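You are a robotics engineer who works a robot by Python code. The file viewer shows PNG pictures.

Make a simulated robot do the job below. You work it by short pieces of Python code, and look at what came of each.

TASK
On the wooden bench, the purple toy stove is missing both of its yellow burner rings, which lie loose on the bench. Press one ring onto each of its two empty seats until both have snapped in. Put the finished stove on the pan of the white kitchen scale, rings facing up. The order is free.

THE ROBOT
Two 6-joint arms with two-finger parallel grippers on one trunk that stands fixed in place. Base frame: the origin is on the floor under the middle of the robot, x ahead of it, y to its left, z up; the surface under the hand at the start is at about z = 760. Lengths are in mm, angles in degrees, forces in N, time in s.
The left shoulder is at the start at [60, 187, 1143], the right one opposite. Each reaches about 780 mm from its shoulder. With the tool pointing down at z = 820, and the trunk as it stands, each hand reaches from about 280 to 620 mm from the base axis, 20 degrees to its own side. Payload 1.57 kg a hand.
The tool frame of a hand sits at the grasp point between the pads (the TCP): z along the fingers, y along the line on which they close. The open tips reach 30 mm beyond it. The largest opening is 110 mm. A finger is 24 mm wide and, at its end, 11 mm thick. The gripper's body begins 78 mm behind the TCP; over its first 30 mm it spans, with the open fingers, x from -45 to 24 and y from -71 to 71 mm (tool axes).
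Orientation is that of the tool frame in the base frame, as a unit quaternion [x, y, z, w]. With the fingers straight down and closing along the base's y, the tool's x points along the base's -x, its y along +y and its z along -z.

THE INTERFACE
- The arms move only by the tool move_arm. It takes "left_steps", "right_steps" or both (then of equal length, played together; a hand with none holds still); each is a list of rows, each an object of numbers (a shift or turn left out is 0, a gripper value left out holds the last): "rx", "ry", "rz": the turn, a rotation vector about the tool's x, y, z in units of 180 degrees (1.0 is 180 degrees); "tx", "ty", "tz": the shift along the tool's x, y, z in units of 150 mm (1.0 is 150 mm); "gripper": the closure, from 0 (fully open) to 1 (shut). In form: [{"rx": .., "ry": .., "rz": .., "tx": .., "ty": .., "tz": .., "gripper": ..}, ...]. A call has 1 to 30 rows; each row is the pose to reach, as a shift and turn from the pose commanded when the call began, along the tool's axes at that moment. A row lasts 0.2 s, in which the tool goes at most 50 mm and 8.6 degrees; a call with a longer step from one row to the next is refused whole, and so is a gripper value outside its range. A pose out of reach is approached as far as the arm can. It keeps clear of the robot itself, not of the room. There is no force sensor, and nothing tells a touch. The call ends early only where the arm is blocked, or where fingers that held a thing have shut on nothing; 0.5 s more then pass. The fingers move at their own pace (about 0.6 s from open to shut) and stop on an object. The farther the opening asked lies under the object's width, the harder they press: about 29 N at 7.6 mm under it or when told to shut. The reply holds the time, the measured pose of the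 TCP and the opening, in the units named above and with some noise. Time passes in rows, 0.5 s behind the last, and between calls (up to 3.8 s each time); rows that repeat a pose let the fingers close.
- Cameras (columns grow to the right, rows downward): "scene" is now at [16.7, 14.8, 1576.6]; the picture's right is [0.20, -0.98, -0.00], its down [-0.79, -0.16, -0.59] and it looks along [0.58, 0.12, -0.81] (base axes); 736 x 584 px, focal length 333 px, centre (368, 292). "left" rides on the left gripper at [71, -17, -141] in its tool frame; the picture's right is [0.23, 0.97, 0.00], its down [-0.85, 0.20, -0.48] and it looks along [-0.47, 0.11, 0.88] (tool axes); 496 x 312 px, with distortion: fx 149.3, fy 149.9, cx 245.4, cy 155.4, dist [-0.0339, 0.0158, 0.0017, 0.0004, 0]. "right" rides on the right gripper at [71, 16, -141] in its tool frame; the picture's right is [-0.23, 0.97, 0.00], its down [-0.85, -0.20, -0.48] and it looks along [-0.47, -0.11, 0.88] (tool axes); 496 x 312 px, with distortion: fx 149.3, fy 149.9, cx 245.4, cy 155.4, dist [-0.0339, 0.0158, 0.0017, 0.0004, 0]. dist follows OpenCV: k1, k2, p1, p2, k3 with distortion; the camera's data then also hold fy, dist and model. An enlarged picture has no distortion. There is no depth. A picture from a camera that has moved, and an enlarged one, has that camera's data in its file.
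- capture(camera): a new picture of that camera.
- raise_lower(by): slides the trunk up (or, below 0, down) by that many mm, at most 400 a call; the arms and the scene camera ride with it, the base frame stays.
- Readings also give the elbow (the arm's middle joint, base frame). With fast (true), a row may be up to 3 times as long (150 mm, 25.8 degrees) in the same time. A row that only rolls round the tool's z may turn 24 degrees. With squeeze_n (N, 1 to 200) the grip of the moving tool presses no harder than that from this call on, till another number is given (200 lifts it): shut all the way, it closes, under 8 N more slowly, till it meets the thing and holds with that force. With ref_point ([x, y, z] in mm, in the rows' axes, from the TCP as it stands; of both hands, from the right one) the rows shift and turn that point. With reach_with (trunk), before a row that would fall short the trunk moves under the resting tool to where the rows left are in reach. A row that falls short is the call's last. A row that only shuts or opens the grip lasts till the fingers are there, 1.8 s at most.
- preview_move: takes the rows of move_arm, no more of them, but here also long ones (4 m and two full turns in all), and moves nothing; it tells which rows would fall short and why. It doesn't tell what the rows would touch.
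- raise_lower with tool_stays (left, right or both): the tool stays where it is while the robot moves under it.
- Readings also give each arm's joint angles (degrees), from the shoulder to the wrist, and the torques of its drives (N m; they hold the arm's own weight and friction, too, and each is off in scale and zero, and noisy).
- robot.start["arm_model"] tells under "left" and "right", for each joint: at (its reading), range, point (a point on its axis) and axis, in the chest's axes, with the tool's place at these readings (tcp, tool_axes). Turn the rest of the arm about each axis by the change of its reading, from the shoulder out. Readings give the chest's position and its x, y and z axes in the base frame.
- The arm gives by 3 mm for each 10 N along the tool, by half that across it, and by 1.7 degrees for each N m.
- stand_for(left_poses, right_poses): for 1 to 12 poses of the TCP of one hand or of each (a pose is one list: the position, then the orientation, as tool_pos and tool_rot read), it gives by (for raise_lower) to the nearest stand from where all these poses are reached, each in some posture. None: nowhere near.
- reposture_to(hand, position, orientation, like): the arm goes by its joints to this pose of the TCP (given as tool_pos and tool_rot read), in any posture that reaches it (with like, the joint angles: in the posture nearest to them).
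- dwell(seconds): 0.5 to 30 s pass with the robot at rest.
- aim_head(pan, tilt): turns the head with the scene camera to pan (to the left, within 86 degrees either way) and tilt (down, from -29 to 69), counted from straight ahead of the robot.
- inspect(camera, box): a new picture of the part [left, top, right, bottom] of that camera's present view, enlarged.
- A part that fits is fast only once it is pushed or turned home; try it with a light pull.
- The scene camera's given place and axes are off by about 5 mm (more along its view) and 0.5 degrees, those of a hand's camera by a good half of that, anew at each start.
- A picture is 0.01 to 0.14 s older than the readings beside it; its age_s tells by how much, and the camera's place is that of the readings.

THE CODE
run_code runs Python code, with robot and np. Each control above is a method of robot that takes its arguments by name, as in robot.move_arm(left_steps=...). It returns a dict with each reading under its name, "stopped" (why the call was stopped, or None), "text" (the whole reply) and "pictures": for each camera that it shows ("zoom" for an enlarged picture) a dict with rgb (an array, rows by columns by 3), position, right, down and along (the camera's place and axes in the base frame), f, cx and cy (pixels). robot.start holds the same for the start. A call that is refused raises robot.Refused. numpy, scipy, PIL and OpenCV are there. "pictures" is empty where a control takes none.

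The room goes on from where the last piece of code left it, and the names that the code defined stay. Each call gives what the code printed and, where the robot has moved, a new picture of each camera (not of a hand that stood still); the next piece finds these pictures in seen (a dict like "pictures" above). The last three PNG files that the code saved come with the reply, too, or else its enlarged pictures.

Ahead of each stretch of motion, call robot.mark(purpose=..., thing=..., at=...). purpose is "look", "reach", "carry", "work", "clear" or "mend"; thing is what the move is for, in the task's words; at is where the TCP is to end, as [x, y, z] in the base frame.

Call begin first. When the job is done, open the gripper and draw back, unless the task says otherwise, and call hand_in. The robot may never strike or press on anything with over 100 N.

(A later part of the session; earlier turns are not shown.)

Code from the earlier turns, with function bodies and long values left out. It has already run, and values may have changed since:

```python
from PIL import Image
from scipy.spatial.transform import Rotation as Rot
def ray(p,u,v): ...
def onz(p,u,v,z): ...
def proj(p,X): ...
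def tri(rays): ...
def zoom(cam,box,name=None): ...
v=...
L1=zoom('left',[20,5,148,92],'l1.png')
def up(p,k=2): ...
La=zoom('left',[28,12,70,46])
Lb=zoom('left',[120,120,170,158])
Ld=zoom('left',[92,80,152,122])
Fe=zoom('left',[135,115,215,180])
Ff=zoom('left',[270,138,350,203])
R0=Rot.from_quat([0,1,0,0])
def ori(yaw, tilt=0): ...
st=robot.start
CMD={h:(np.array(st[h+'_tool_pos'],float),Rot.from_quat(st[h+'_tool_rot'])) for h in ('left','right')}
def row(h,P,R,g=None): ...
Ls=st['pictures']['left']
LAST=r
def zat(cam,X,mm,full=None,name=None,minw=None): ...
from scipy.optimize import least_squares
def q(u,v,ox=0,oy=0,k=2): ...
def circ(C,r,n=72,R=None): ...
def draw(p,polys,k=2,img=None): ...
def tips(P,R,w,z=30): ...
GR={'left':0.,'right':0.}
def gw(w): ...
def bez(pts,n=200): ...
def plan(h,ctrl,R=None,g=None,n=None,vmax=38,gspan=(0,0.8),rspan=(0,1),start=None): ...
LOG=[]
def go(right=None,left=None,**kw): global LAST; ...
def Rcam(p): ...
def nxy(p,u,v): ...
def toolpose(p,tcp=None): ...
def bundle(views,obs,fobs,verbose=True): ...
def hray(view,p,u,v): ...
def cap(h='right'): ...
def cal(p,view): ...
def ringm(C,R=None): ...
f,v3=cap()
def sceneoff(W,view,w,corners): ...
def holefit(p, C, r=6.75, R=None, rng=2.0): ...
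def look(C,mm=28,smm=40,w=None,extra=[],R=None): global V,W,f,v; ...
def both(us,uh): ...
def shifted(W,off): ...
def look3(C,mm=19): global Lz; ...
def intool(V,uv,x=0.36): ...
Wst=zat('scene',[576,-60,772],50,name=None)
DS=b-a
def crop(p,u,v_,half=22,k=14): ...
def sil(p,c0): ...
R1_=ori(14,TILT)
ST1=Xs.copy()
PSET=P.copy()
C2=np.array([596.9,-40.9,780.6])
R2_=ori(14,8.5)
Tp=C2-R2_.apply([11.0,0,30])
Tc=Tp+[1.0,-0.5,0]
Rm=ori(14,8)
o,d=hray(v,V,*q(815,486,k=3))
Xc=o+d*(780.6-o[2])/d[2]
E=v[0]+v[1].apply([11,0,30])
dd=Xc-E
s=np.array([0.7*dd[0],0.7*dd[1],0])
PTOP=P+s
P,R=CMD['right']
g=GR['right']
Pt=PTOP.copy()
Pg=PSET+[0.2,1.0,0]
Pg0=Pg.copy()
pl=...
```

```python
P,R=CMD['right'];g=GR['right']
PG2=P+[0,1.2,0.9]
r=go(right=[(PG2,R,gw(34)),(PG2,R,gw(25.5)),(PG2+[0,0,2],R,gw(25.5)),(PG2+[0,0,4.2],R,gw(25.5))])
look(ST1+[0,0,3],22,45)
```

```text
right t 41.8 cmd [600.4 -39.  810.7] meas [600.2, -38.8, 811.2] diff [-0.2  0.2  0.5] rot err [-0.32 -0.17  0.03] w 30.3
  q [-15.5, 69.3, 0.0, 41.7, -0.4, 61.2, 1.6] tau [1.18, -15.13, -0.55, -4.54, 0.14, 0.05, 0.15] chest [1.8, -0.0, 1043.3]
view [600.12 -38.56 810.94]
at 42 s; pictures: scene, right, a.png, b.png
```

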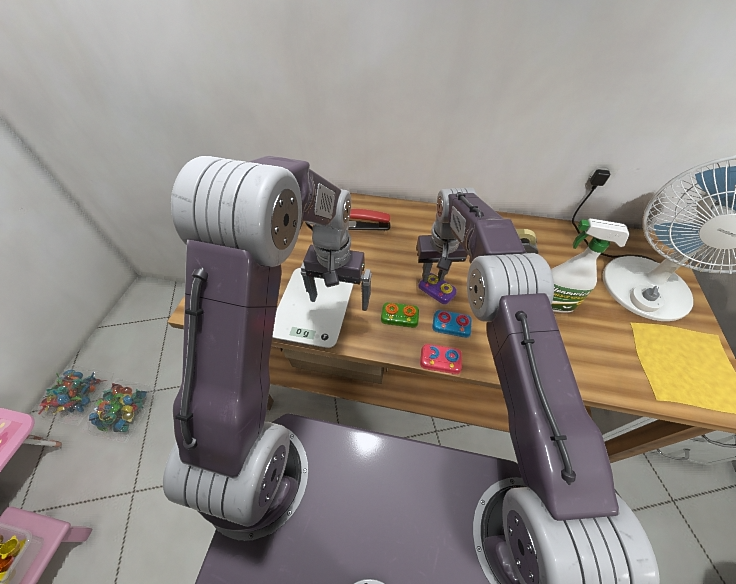

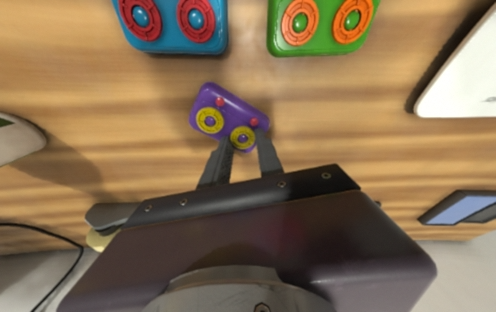

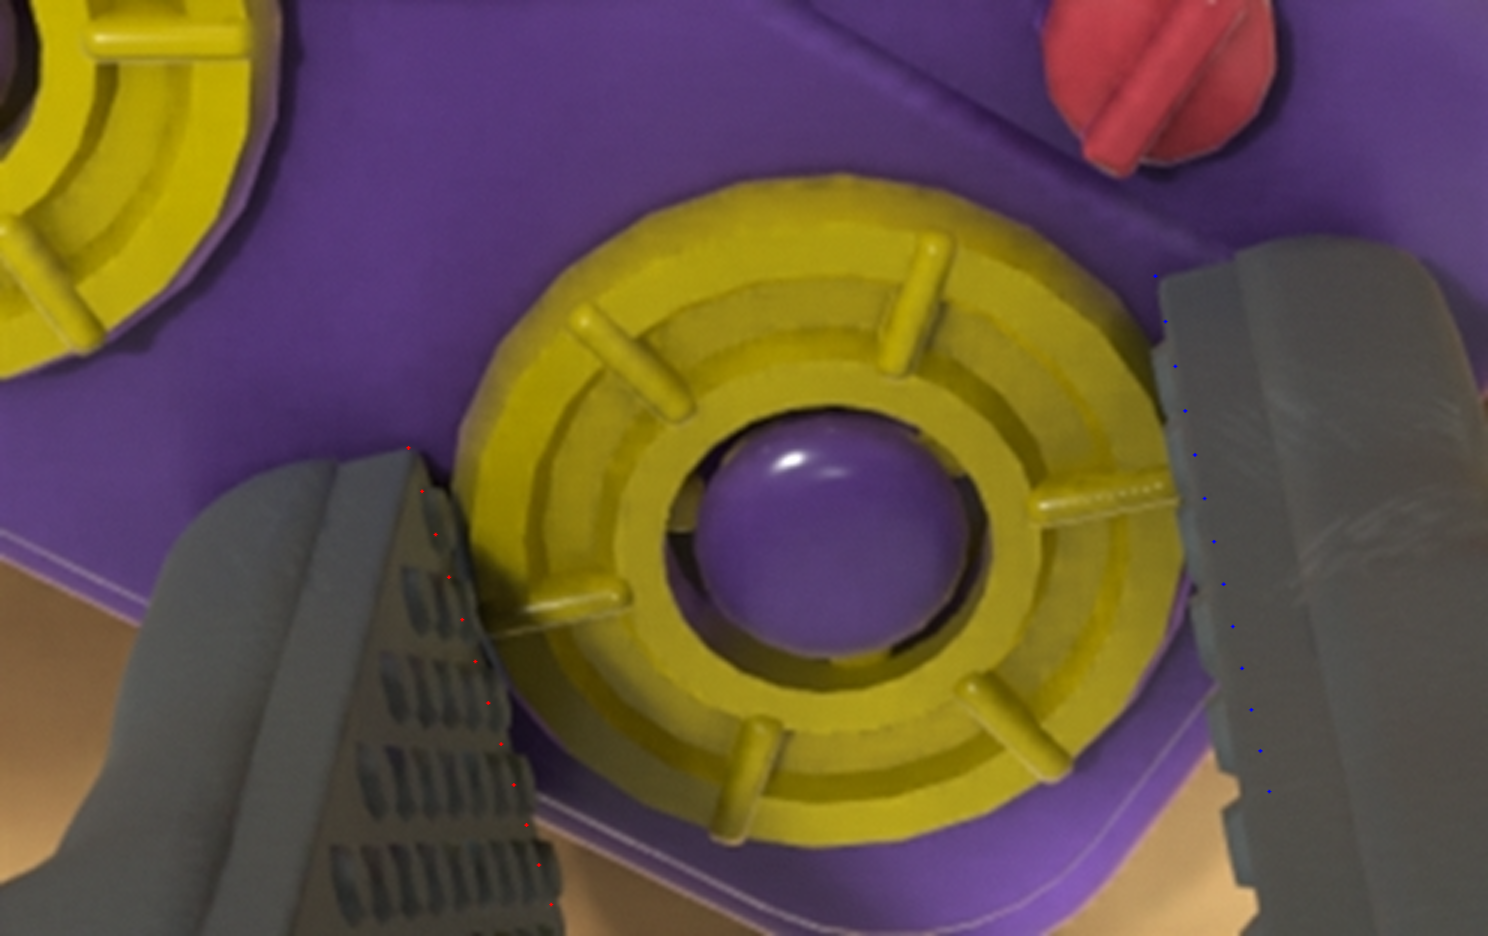

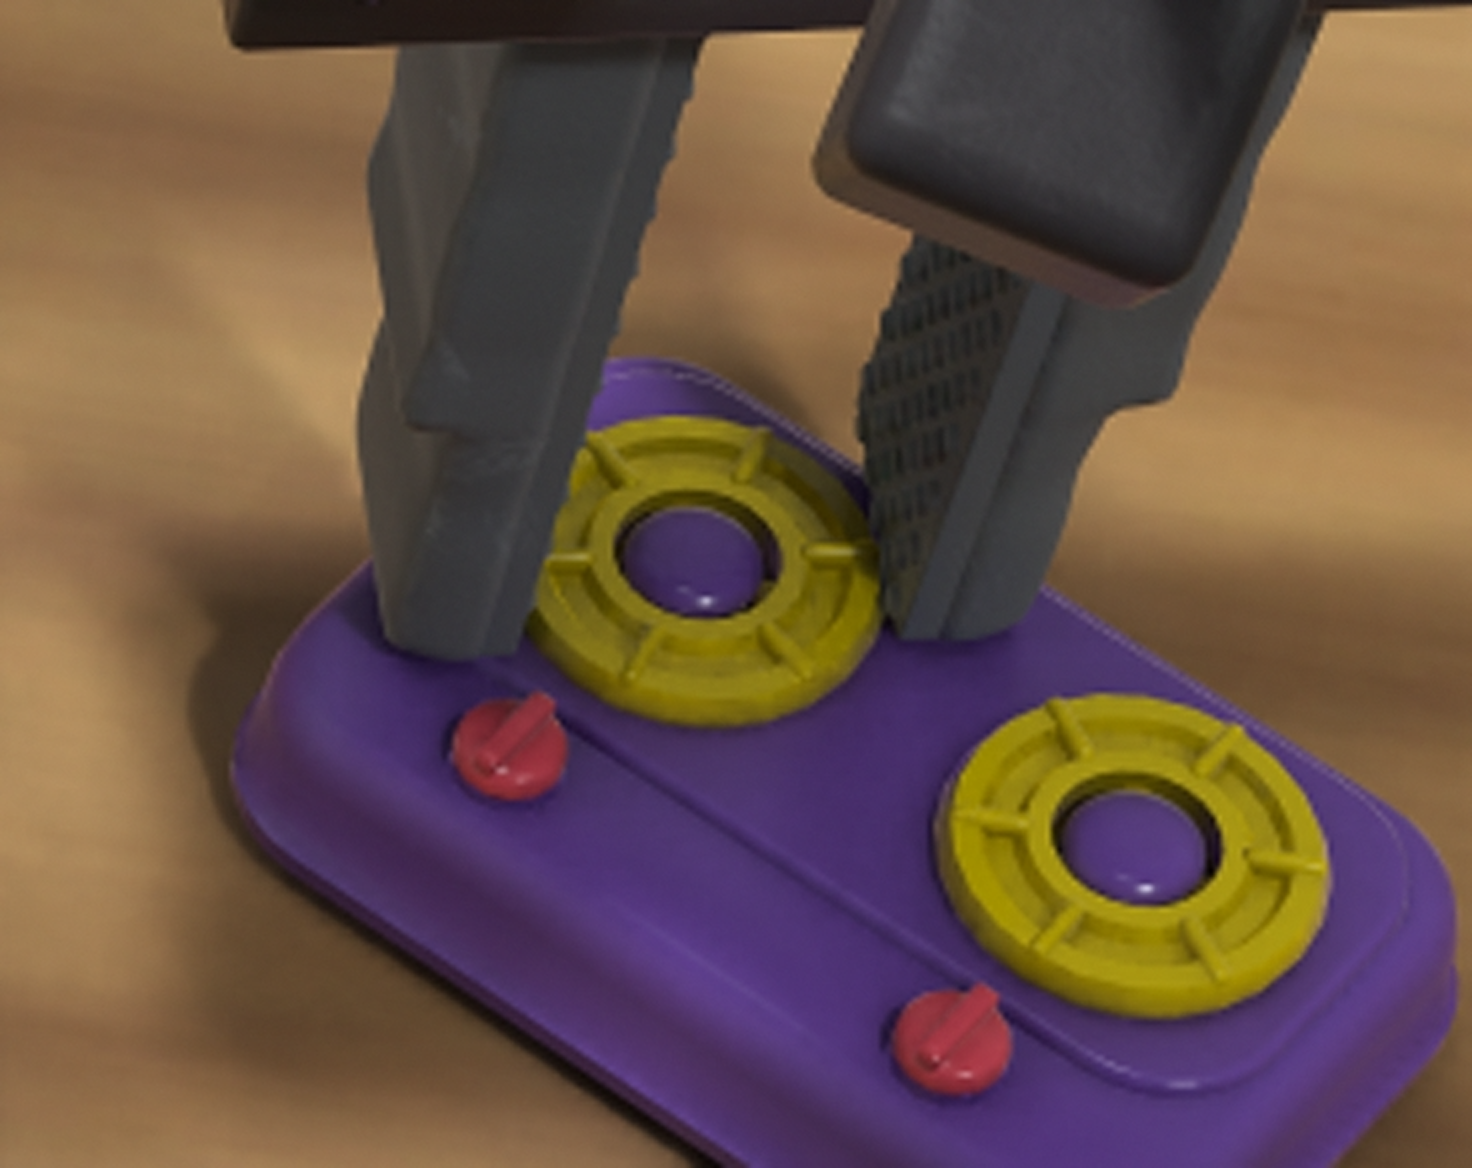

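```python
u_=DS/np.linalg.norm(DS);w_=np.array([u_[1],-u_[0],0])
s2w=onz(Wst,*q(1017,616),779);mid=s2w+DS/2
for n,uv,z in (('near',(150,615),760),('near',(850,1095),760),('right',(1060,1082),760.5),('right',(1300,838),760.5),('far',(640,160),774),('far',(1280,582),774),('left',(200,380),773),('left',(430,168),773)):
    X=onz(Wst,*q(*uv),z)-mid;print(n,round(X@u_,1),round(X@w_,1))
fl,_=robot.capture(camera='left')['pictures']['left'],None
Lsc=zoom('left',[215,55,375,210]);Ssc=zoom('scene',[262,260,370,355]);Rsc=zoom('right',[395,10,496,125])
Image.fromarray(up(Lsc,3)).save('a.png');Image.fromarray(up(Ssc,2)).save('b.png');Image.fromarray(up(Rsc,3)).save('c.png')
print(LAST['left_tool_pos'],LAST['left_tool_rot'],[l[1]['left_tool_pos'] for l in LOG[-12:]])
vR=v
```

```text
near 37.3 -34.6
near -34.3 -35.4
right -46.3 -23.2
right -47.1 10.6
far 30.7 22.6
far -34.7 21.3
left 44.4 -21.0
left 43.7 10.6
[440.0, 170.0, 871.6] [0.0, 1.0, 0.0, -0.001] [[438.9, 170.2, 872.0], [438.9, 170.1, 872.0], [438.8, 170.0, 872.0], [439.1, 170.5, 871.9], [439.0, 170.6, 871.9], [438.5, 170.4, 872.9], [439.2, 170.6, 871.8], [439.0, 170.6, 871.9], [439.4, 170.6, 871.6], [436.4, 170.1, 873.8], [439.7, 170.0, 871.8], [440.0, 170.0, 871.6]]
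at 42 s; pictures: a.png, b.png, c.png
```

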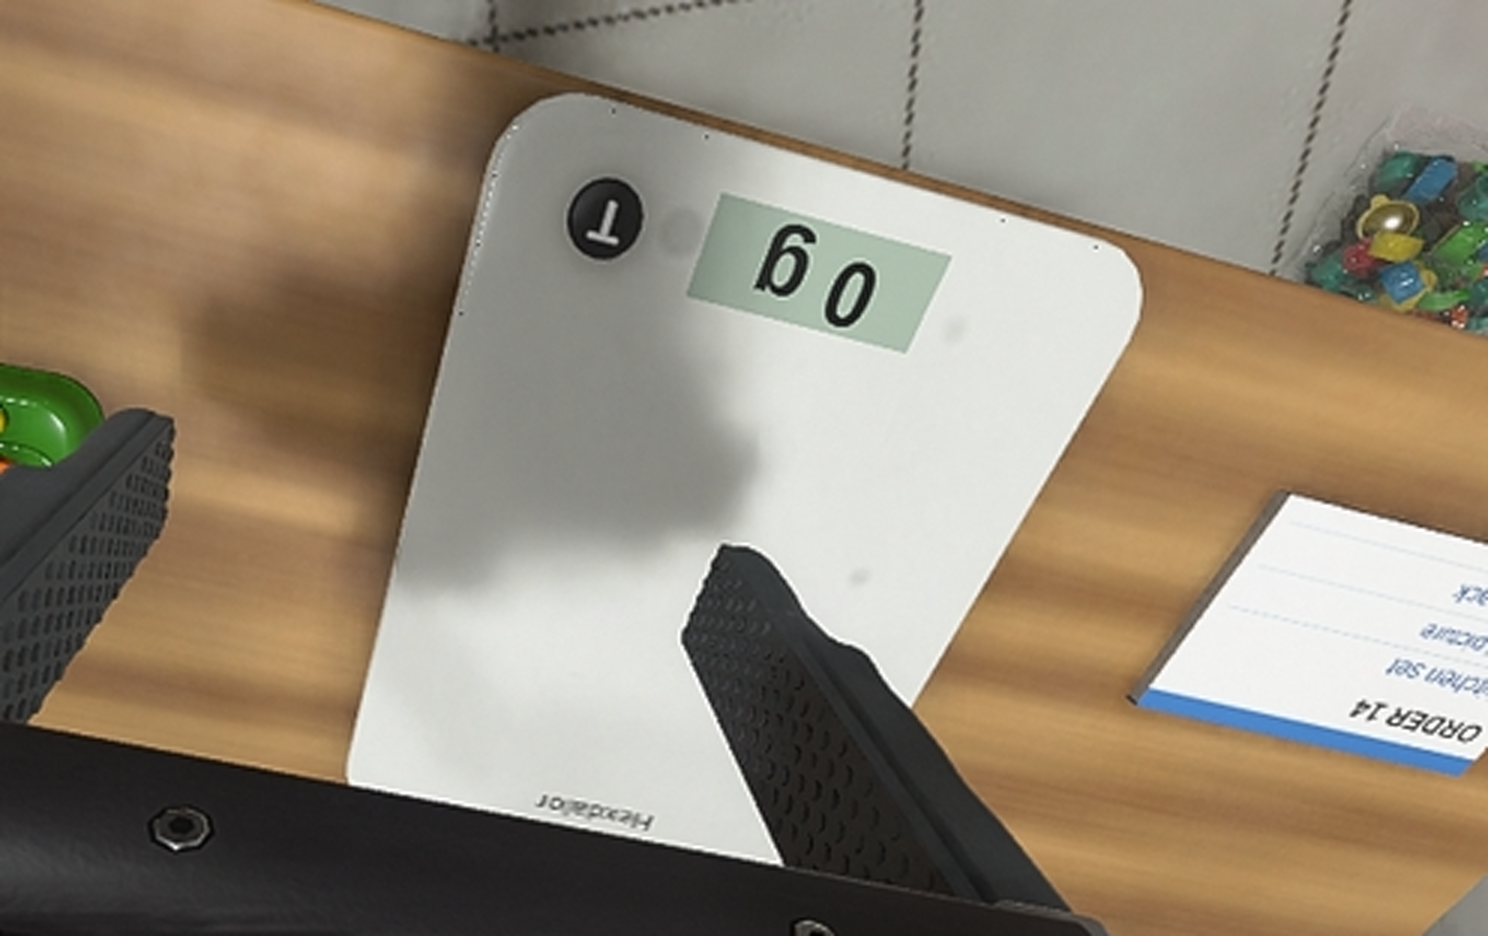

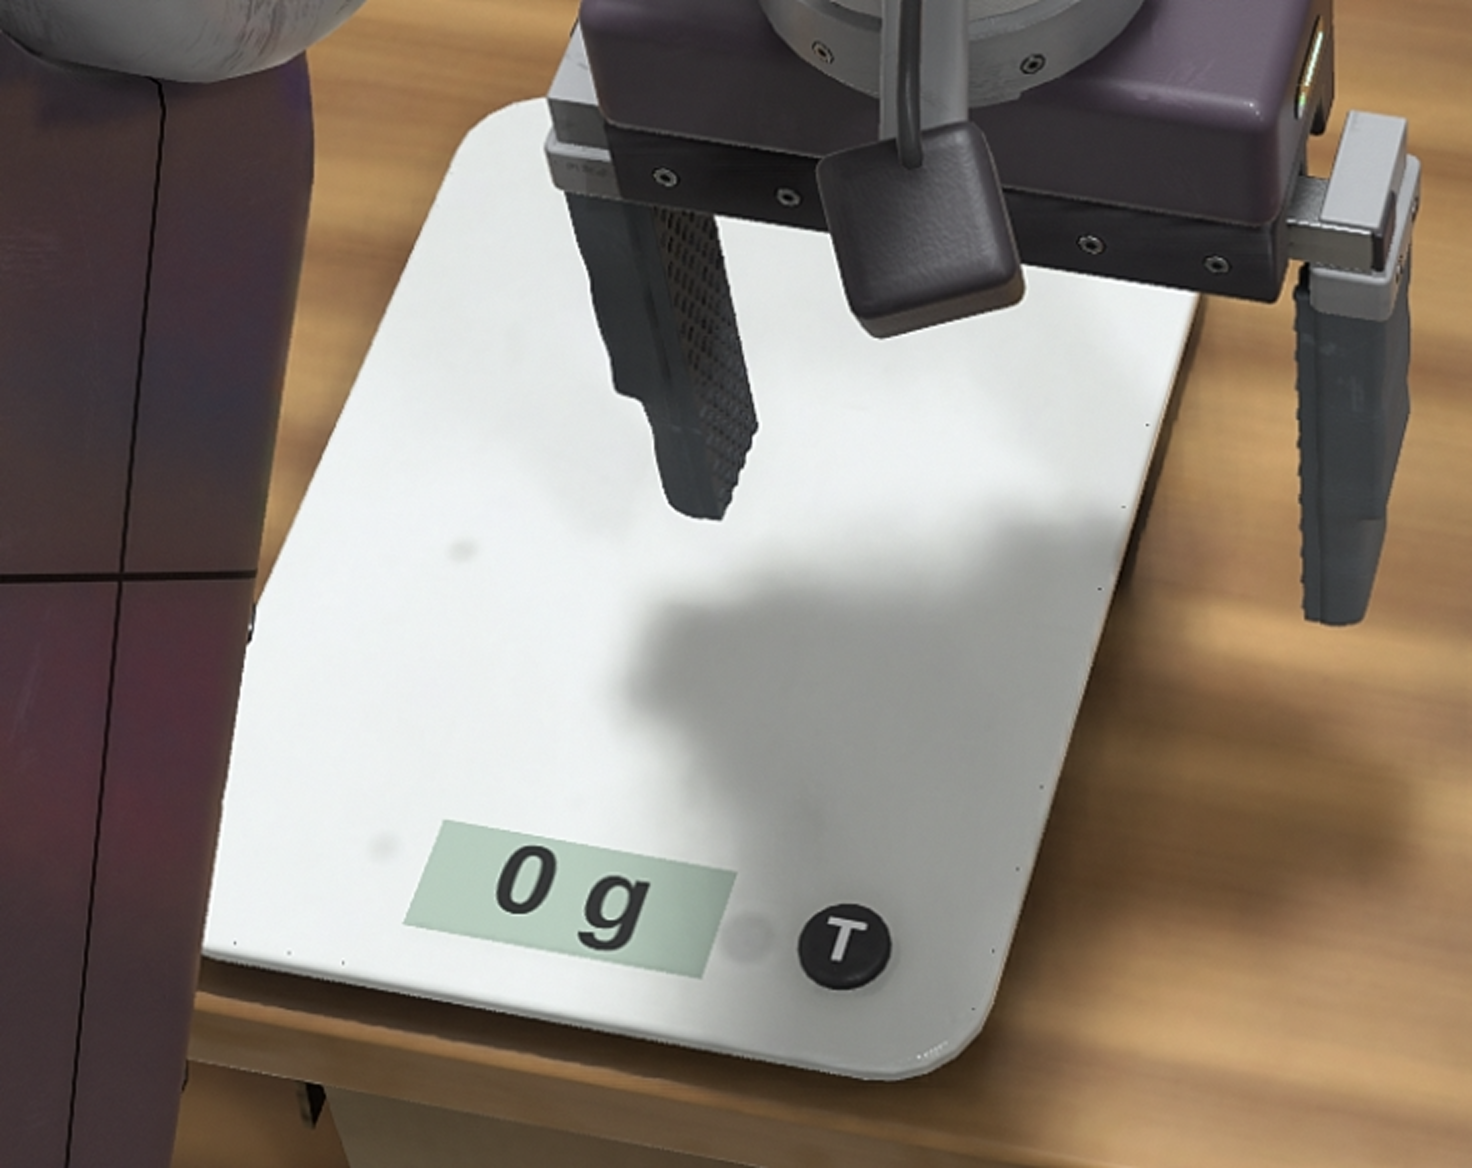

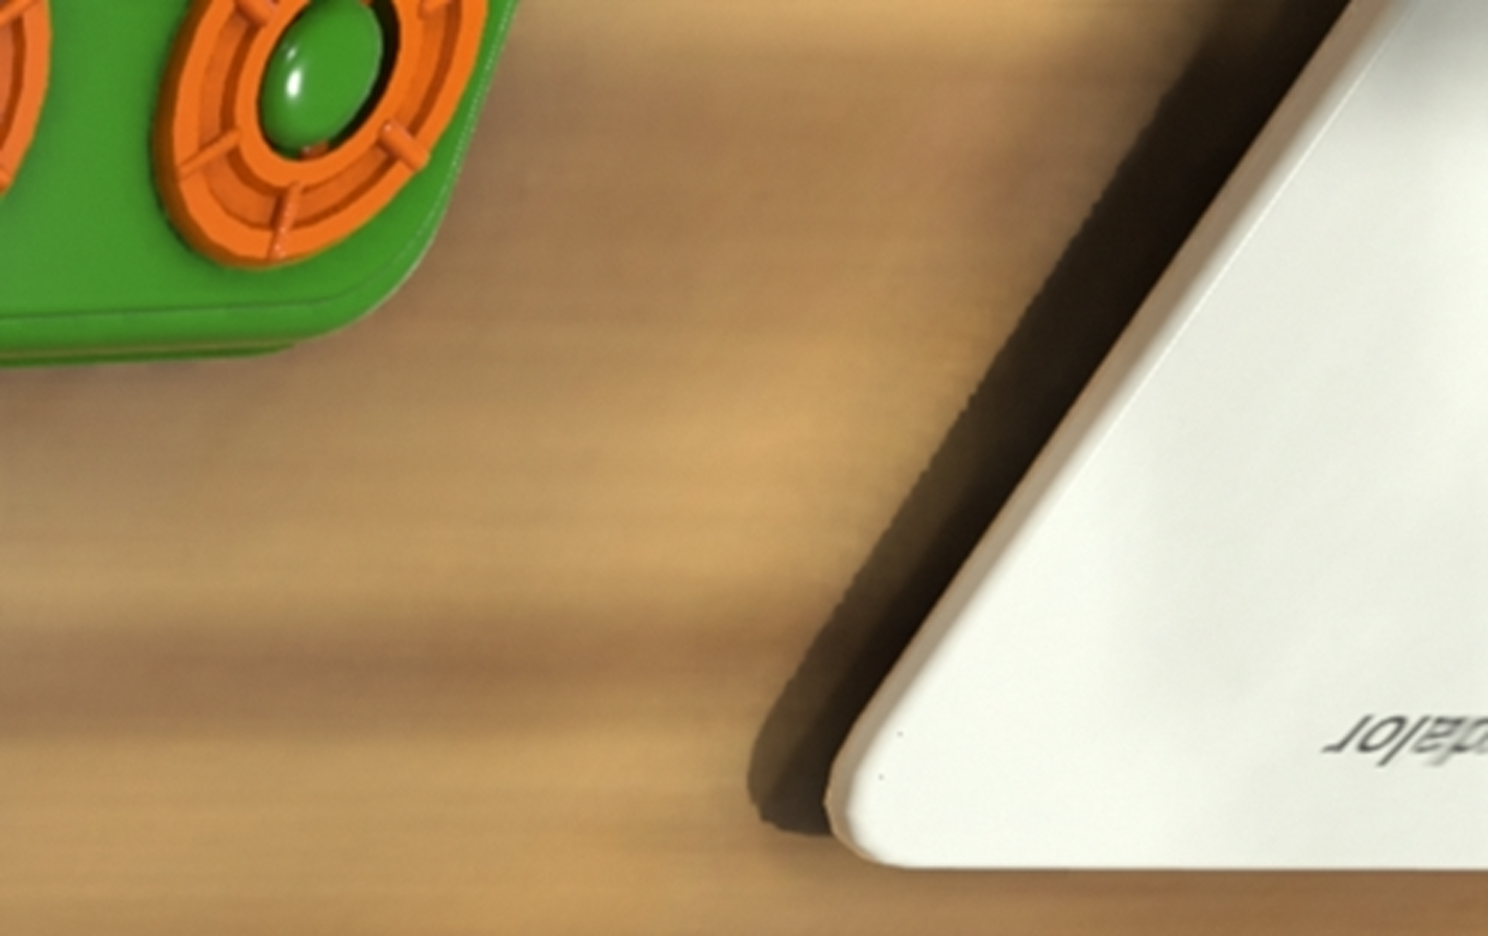

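```python
RTL=Rot.from_quat(st['left_tool_rot']).inv()*Rcam(Ls);CTL=np.array([71,-17,-141.])
def toolposeL(p,tcp):
    R=Rcam(p)*RTL.inv();return (p['position']-R.apply(CTL)+np.array(tcp))/2,R
vl0=toolposeL(Ls,st['left_tool_pos']);vl1=toolposeL(Lsc,LAST['left_tool_pos'])
known=[(vl0,[383.1,-210.1,763.7],nxy(La,*q(473,325))),(vl0,[452.9,-209.7,763.7],nxy(L1,173,246)),(vl0,[487.8,-122.5,780.2],nxy(Ld,*q(1278,972,992,624))),(vl0,[488.5,-79,780.2],nxy(Ld,*q(1599,1053,992,624))),(vl0,[575,-79.3,779.3],nxy(Lb,*q(1310,386,992)))]
fo=[((1,-1),nxy(Fe,*q(741,710,0,624))),((1,1),nxy(Ff,*q(1311,690,992,624))),((-1,1),nxy(Ff,*q(1249,843,992,624)))]
def resL(x):
    c=CTL+x[:3];Rc_=RTL*Rot.from_rotvec(x[3:]);out=[x[:3]/3,x[3:]/0.005]
    for (P,R),X,xy in known:
        Y=Rc_.inv().apply(R.inv().apply(np.array(X)-P)-c);out.append((Y[:2]/Y[2]-xy)/0.004)
    for (sx,sy),xy in fo:
        Y=Rc_.inv().apply(np.array([sx*11.8,sy*55.8,30])-c);out.append((Y[:2]/Y[2]-xy)/0.002)
    return np.concatenate(out)
s=least_squares(resL,np.zeros(6),x_scale='jac');print(2*s.cost,s.x[:3],np.degrees(s.x[3:]))
CCL=CTL+s.x[:3];RCL=RTL*Rot.from_rotvec(s.x[3:])
def calL(p,view):
    P,R=view;M=(R*RCL).as_matrix();d=dict(p);d.update(position=P+R.apply(CCL),right=M[:,0],down=M[:,1],along=M[:,2]);return d
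Lc_=calL(Lsc,vl1)
print('r',tri([ray(Lc_,*q(535,806,k=3)),ray(cal(Rsc,vR),*q(1326,752,k=3))]))
offS=np.mean([np.array(q(*uv))-proj(Ssc,vl1[0]+vl1[1].apply([11.8,sy*55.8,30]))[0] for sy,uv in ((1,(722,520)),(-1,(1306,620)))],0);print(offS)
Sc_=shifted(Ssc,offS)
for a,b in zip([(722,192),(951,256),(906,353),(687,295),(859,577)],[(701,979),(403,923),(444,819),(737,871),(461,549)]):
    print(tri([ray(Lc_,*q(*a,k=3)),ray(Sc_,*q(*b))]))
for uv in [(350,750),(485,180),(620,102),(1090,232),(1130,340),(915,703)]:print(onz(Lc_,*q(*uv,k=3),778).round(1))
print(onz(cal(Rsc,vR),*q(1400,868,k=3),778))
SC=np.array([598.2,-39.0,0])-DS/2-5.8*w_;print('stove centre',SC)
for t in (10,12,14,16):
    RL=ori(-30.7,t);PL=SC+[0,0,766]-RL.apply([3,0,29])
    print(t,PL,robot.preview_move(left_steps=[row('left',PL+[0,0,50],RL),row('left',PL,RL)])['text'][:200],np.linalg.norm(PL-243*RL.apply([0,0,1])-[60,187,1043]))
```

```text
7.195937526797016 [1.01509029 1.12067429 4.71648682] [ 0.09679446 -0.23951438 -0.23507697]
r (array([556.75183139, 228.79916617, 776.90320893]), [np.float64(0.13161458280030577), np.float64(0.13161458280019564)])
[-0.33087286 15.42430505]
(array([366.11116538, 220.8064204 , 775.01818296]), [np.float64(0.19520498826872856), np.float64(0.19520498826870286)])
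(array([366.78296432, 281.79571449, 773.48162588]), [np.float64(0.4395937552842954), np.float64(0.43959375528427874)])
(array([390.92723141, 281.94926451, 773.43146043]), [np.float64(0.33627521993351256), np.float64(0.3362752199335047)])
(array([390.00393087, 220.68988799, 776.11800519]), [np.float64(0.1923476045441163), np.float64(0.1923476045440707)])
(array([455.02681912, 301.03689154, 770.62707162]), [np.float64(0.825986128151143), np.float64(0.8259861281510236)])
[547.2 163.9 778. ]
[376.4 164.9 778. ]
[354.1 190.6 778. ]
[354.2 308.5 778. ]
[374.5 332.5 778. ]
[488.1 332.1 778. ]
[573.47579685 255.16401865 778.        ]
stove centre [581.95255726 -54.99666309   0.        ]
10 [580.16288319 -53.93403239 795.08036937] left hand would fall short: row 1, 2 (row 1: the arm would meet the other arm; short by 66.0 mm and 8.0 degrees; no clear posture reaches the last pose from here; it does with the tool turned by [-15. 531.3628660502114
12 [579.29131772 -53.41653468 794.99001549] left hand would fall short: row 1, 2 (row 1: the arm would meet the other arm; short by 60.0 mm and 7.0 degrees; no clear posture reaches the last pose from here; it does with the tool turned by [-14. 522.1130309386407
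14 [578.42299456 -52.90096212 794.86434175] left hand would fall short: row 1, 2 (row 1: the arm would meet the other arm; short by 53.0 mm and 7.0 degrees; no clear posture reaches the last pose from here; it does with the tool turned by [-14. 512.9447488689307
16 [577.55897163 -52.38794285 794.70350125] left hand would fall short: row 1, 2 (row 1: the arm would meet the other arm; short by 47.0 mm and 6.0 degrees; the last pose is in reach with the trunk moved by 150.0 mm; with reach_with the robot l 503.873944658433
at 42 s; pictures: scene
```

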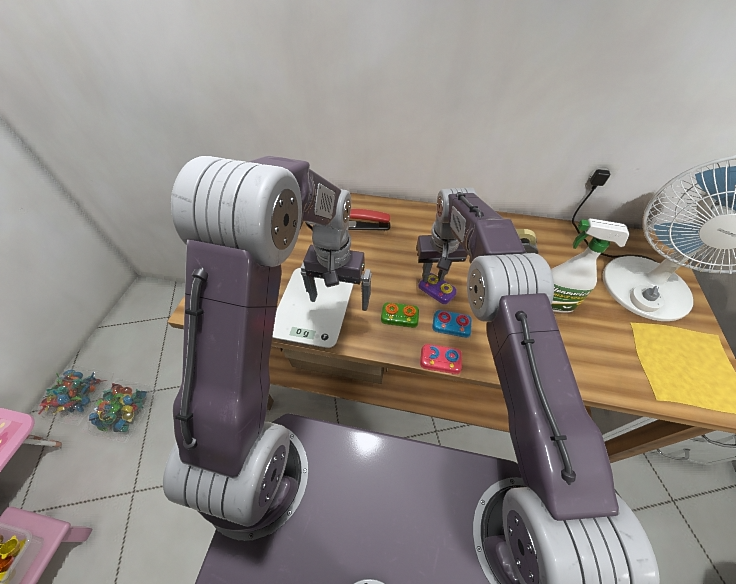

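```python
robot.mark(purpose='clear',thing='second yellow burner ring, snapped in',at=[430,-240,900])
P,R=CMD['right'];g=GR['right']
Pd=PG2+[0,0,-0.5]
pl=[(P-[0,0,2.5],R,g),(Pd,R,g),(Pd,R,gw(39))]
pl+=plan('right',[Pd+[-8,-2,70],[520,-130,900],[430,-240,900]],ori(0,0),0.0,gspan=(0.35,0.9),rspan=(0.2,1),n=12,start=pl[-1])
pv=robot.preview_move(right_steps=[row('right',*x) for x in pl])['text'];print(pv)
if 'every' in pv:r=go(right=pl)
Wst2=zat('scene',[576,-60,772],50);Image.fromarray(up(Wst2)).save('a.png')
RL=ori(-30.7,12);PL=SC+[0,0,766]-RL.apply([3,0,29])
print(robot.preview_move(left_steps=[row('left',PL+[0,0,50],RL),row('left',PL,RL)])['text'])
```

```text
every row is in reach
right t 46.0 cmd [ 430. -240.  900.] meas [429.7, -243.4, 900.5] diff [-0.3 -3.4  0.5] rot err [-0.23  0.11  0.  ] w 110.0
  q [8.4, 27.0, 0.0, 103.6, -0.3, 49.4, -8.2] tau [0.99, -9.38, -0.55, -4.22, 0.06, 0.09, 0.21] chest [1.4, -0.1, 1042.3]
every row is in reach
at 46 s; pictures: scene, right, a.png
```

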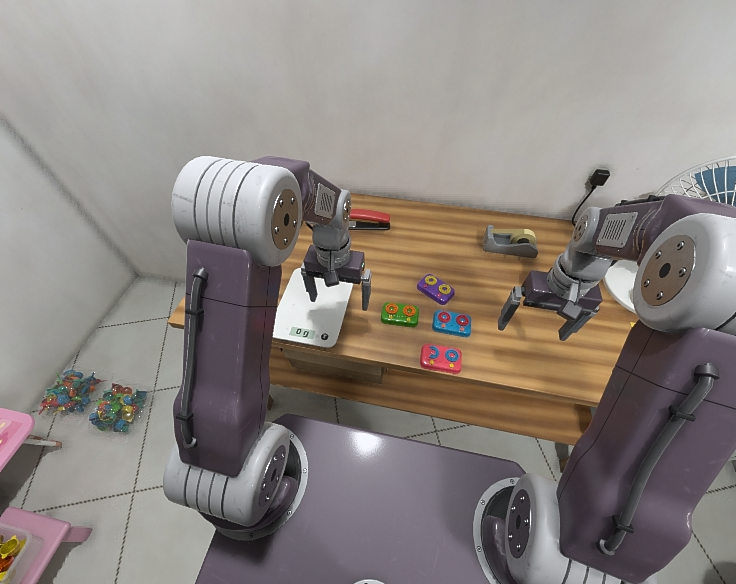

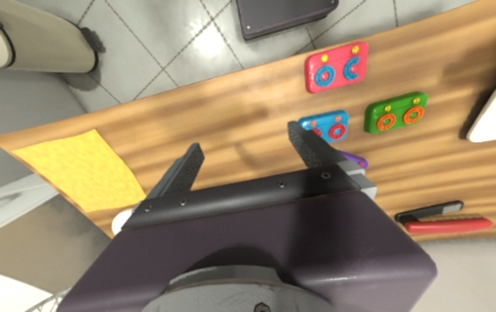

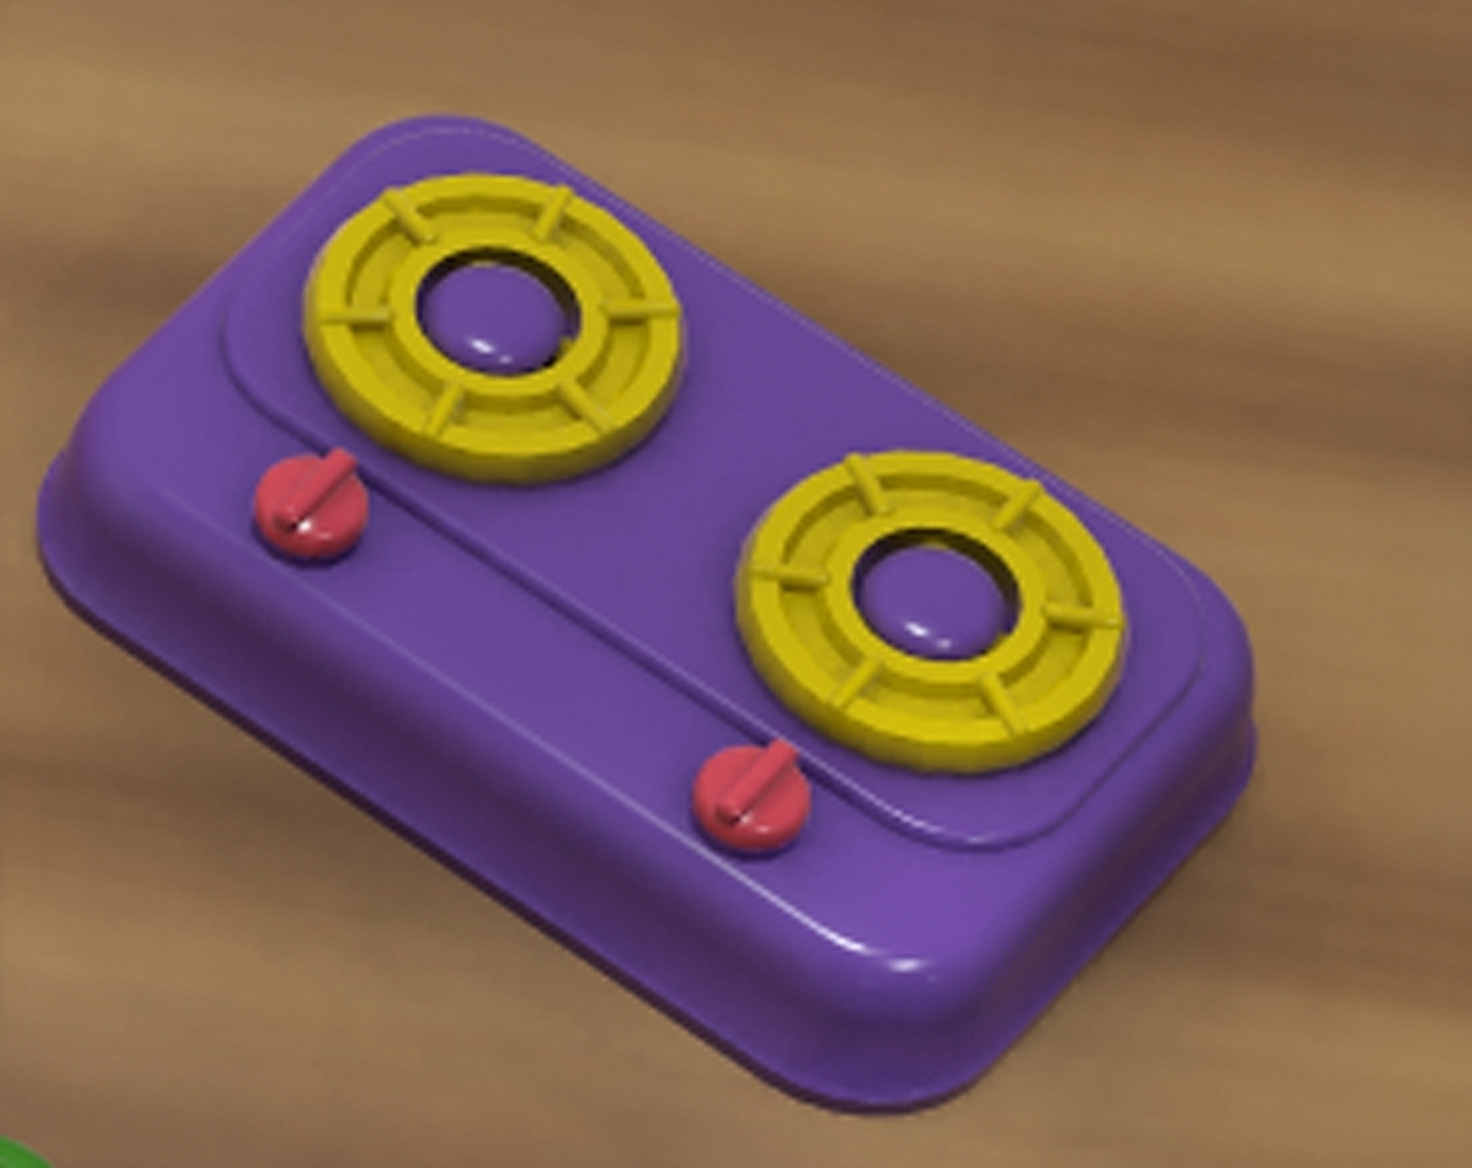

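```python
a=onz(Wst2,*q(935,600),779);b=onz(Wst2,*q(496,319),779);print(a,b,(a+b)/2+[5.3,2.6,0]-5.8*w_,np.degrees(np.arctan2((b-a)[1],(b-a)[0])))
CMD['left']=(np.array([439.8,170.1,872.2]),R0)
RL=ori(-30.7,12);PL=SC+[0,0,768]-RL.apply([2,0,26.5]);print(PL)
robot.mark(purpose='reach',thing='finished purple toy stove',at=[float(x) for x in PL])
PH=PL-26*RL.apply([0,0,1])
pl=plan('left',[[490,70,880],PH-45*RL.apply([0,0,1]),PH],RL,rspan=(0,0.88),n=12)
pv=robot.preview_move(left_steps=[row('left',*x) for x in pl])['text'];print(pv)
def lookL(C,mm=62,smm=75):
    global f,v,V,W
    f=robot.capture(camera='left')['pictures']['left'];v=toolposeL(f,LAST['left_tool_pos']);print('view',v[0].round(2))
    V=zat('left',C,mm,calL(f,v));W=zat('scene',np.array(C)+[-3,-3,0],smm)
    Image.fromarray(draw(calL(V,v),tips(*v,LAST['left_gripper_width']+1.6),3)).save('a.png');Image.fromarray(up(W,2)).save('b.png')
if 'every' in pv:
    r=go(left=pl);lookL(SC+[0,0,775])
```

```text
[569.88546787 -75.63062618 779.        ] [592.04380631 -37.74540696 779.        ] [581.27795292 -51.12609474 779.        ] 59.67745320185554
[578.89718863 -53.18251796 794.3367348 ]
every row is in reach
left t 49.4 cmd [574.2 -50.4 819.8] meas [572.0, -51.7, 820.4] diff [-2.2 -1.3  0.6] rot err [ 0.11  0.06 -0.08] w 109.9
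  q [-24.3, 64.1, 0.0, 51.4, 1.6, 52.5, -7.4] tau [-0.28, -11.84, -0.02, -3.22, -0.06, -0.05, 0.0] chest [1.6, -0.7, 1043.2]
view [572.88 -49.97 820.08]
at 49 s; pictures: scene, left, a.png, b.png
```

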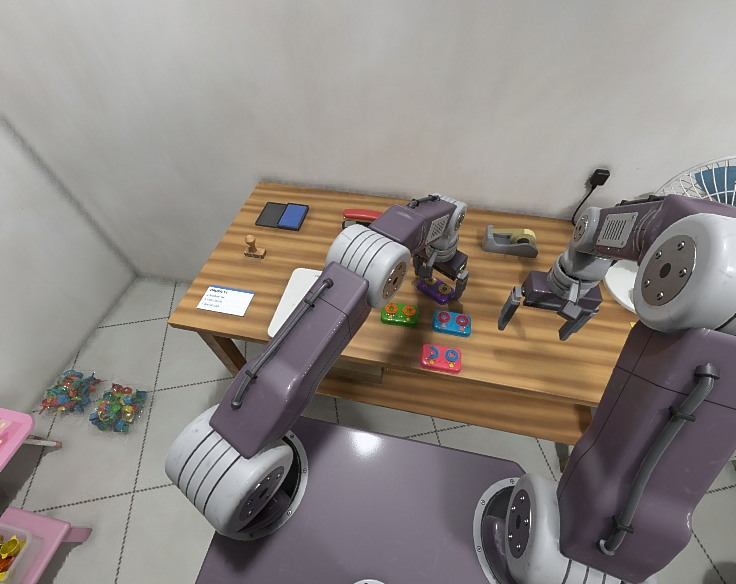

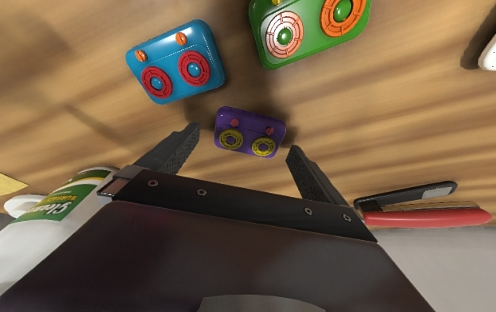

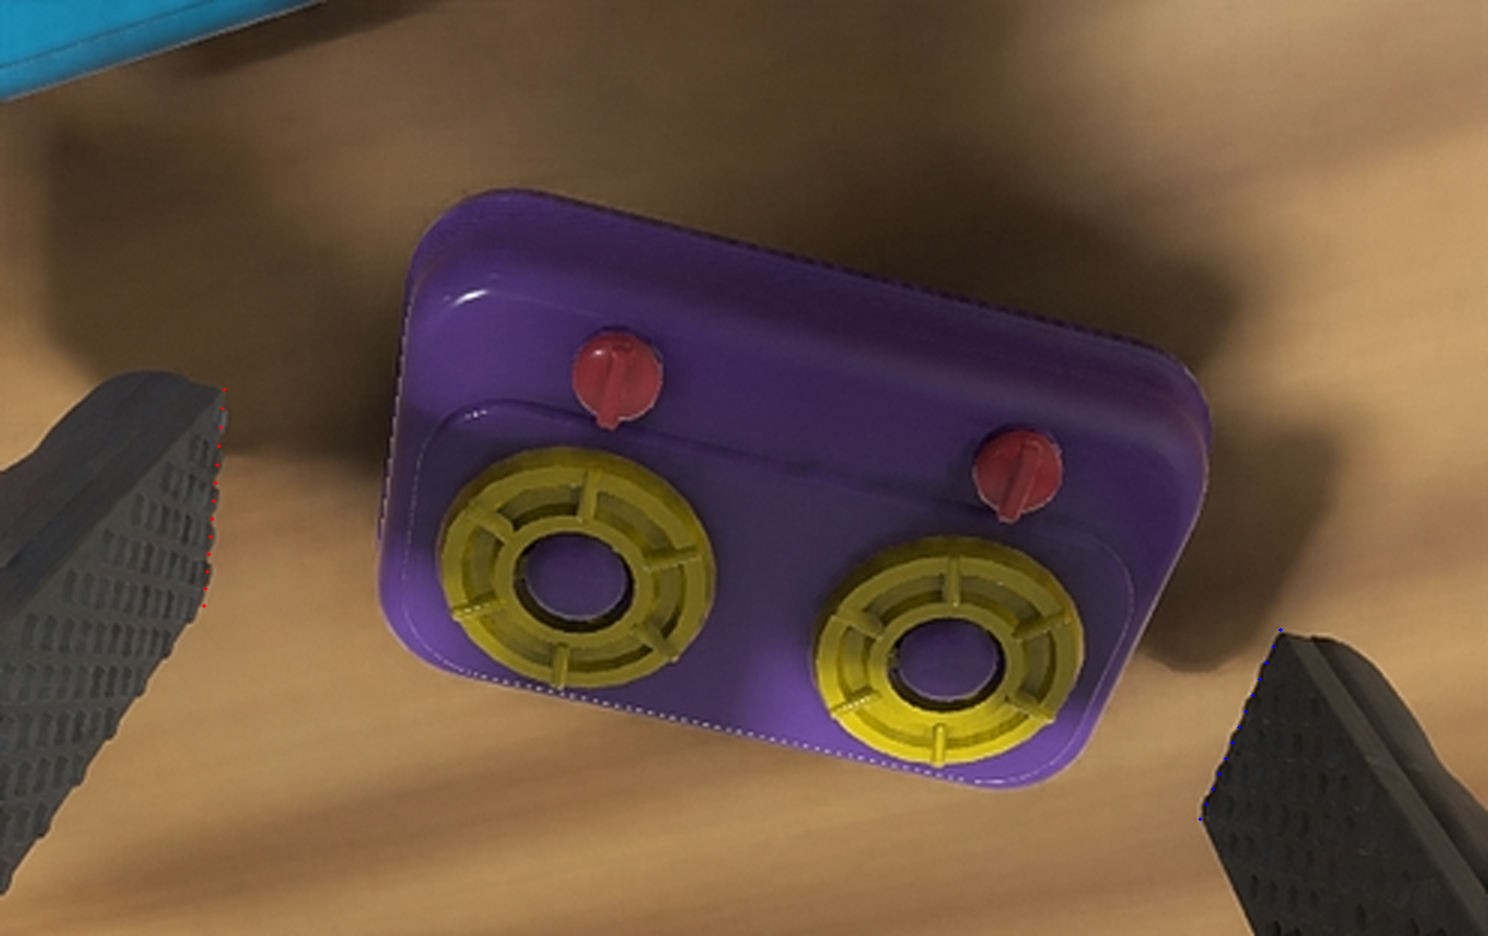

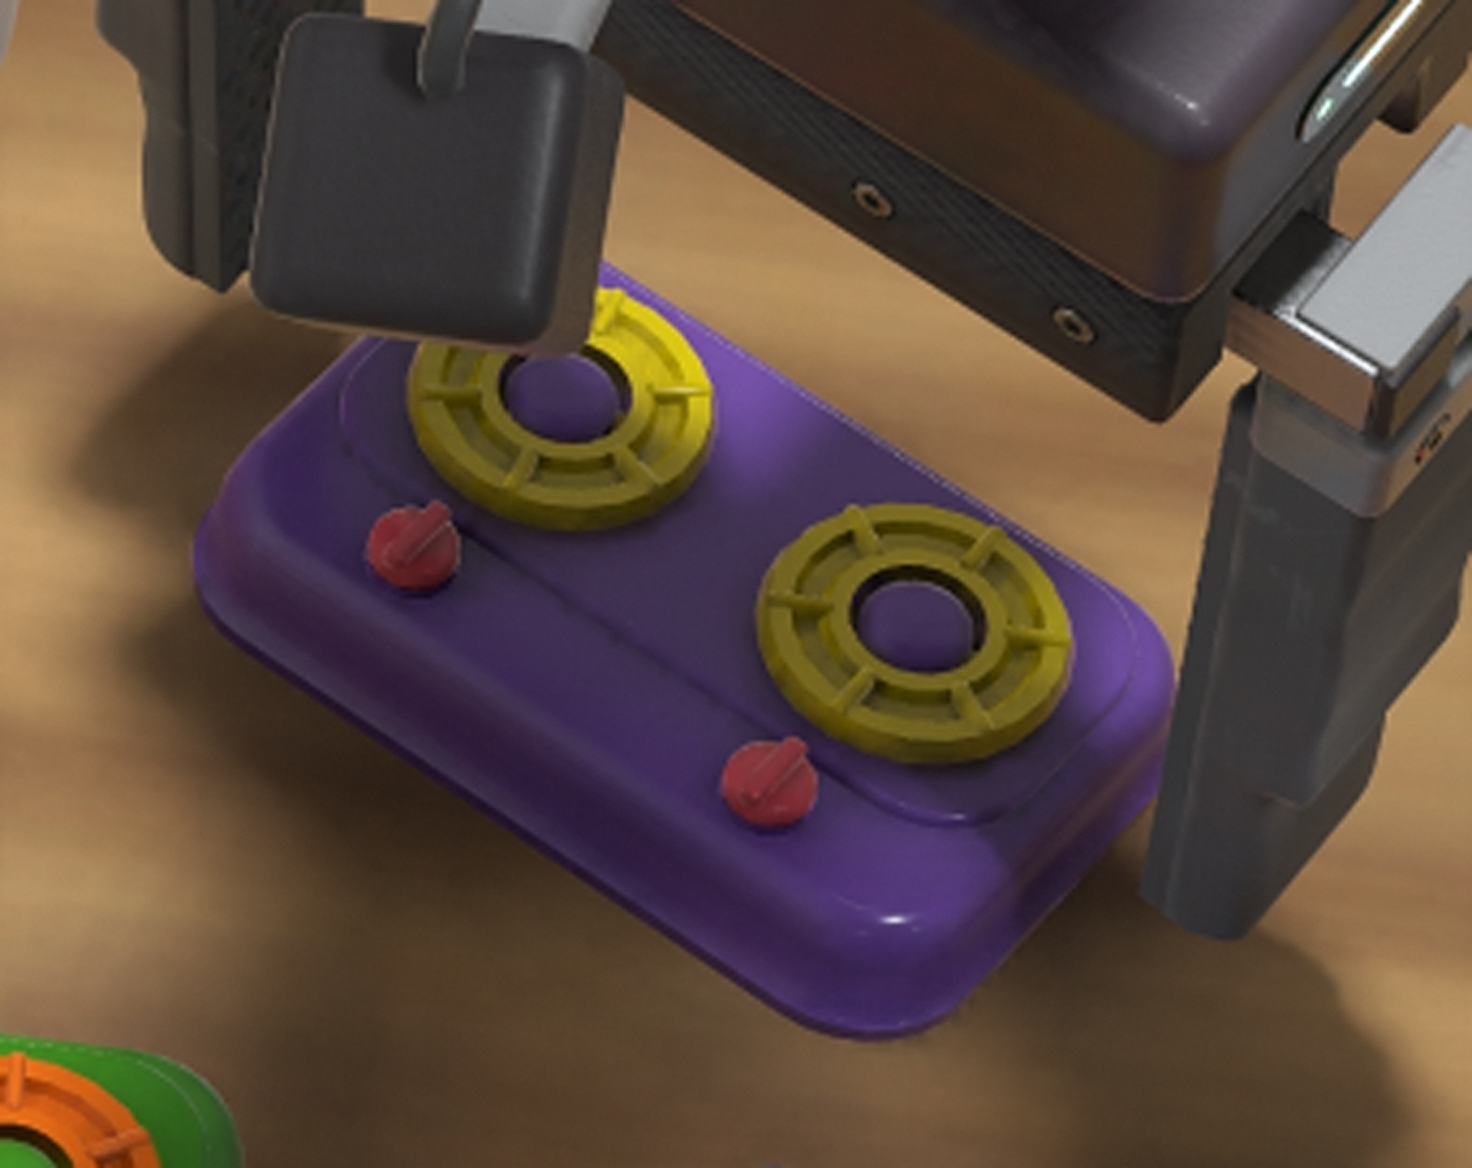

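```python
Vc=calL(V,v)
a=onz(Vc,*q(574,582,k=3),780.5);b=onz(Vc,*q(948,666,k=3),780.5);print(a,b,np.linalg.norm(b-a),np.degrees(np.arctan2((b-a)[1],(b-a)[0])))
SCn=(a+b)/2-5.8*w_;SCn[2]=0;print(SCn,SC)
PLn=SCn+[0,0,768]-RL.apply([2,0,26.5])+[0.8,0,-0.3]
if np.linalg.norm(SCn-SC)<7:
    pl=plan('left',[PLn-14*RL.apply([0,0,1]),PLn],n=4)
    pl+=[(PLn,RL,gw(104)),(PLn,RL,gw(82))]
    r=go(left=pl,squeeze_n=18);lookL(SC+[0,0,775])
```

```text
[575.13839621 -72.50416286 780.5       ] [597.94248111 -35.16370193 780.5       ] 43.75312915304297 58.58729100850543
[581.55375449 -50.87201056   0.        ] [581.95255726 -54.99666309   0.        ]
left t 51.6 cmd [579.3 -49.1 794. ] meas [578.6, -48.2, 794.4] diff [-0.7  0.9  0.4] rot err [-0.19  0.27 -0.11] w 92.5
  q [-23.7, 68.7, 0.0, 47.9, 2.2, 51.6, -8.3] tau [-0.37, -11.61, 0.02, -2.85, -0.06, -0.01, 0.02] chest [1.5, -0.7, 1043.2]
view [579.21 -47.39 794.74]
at 52 s; pictures: scene, left, a.png, b.png
```

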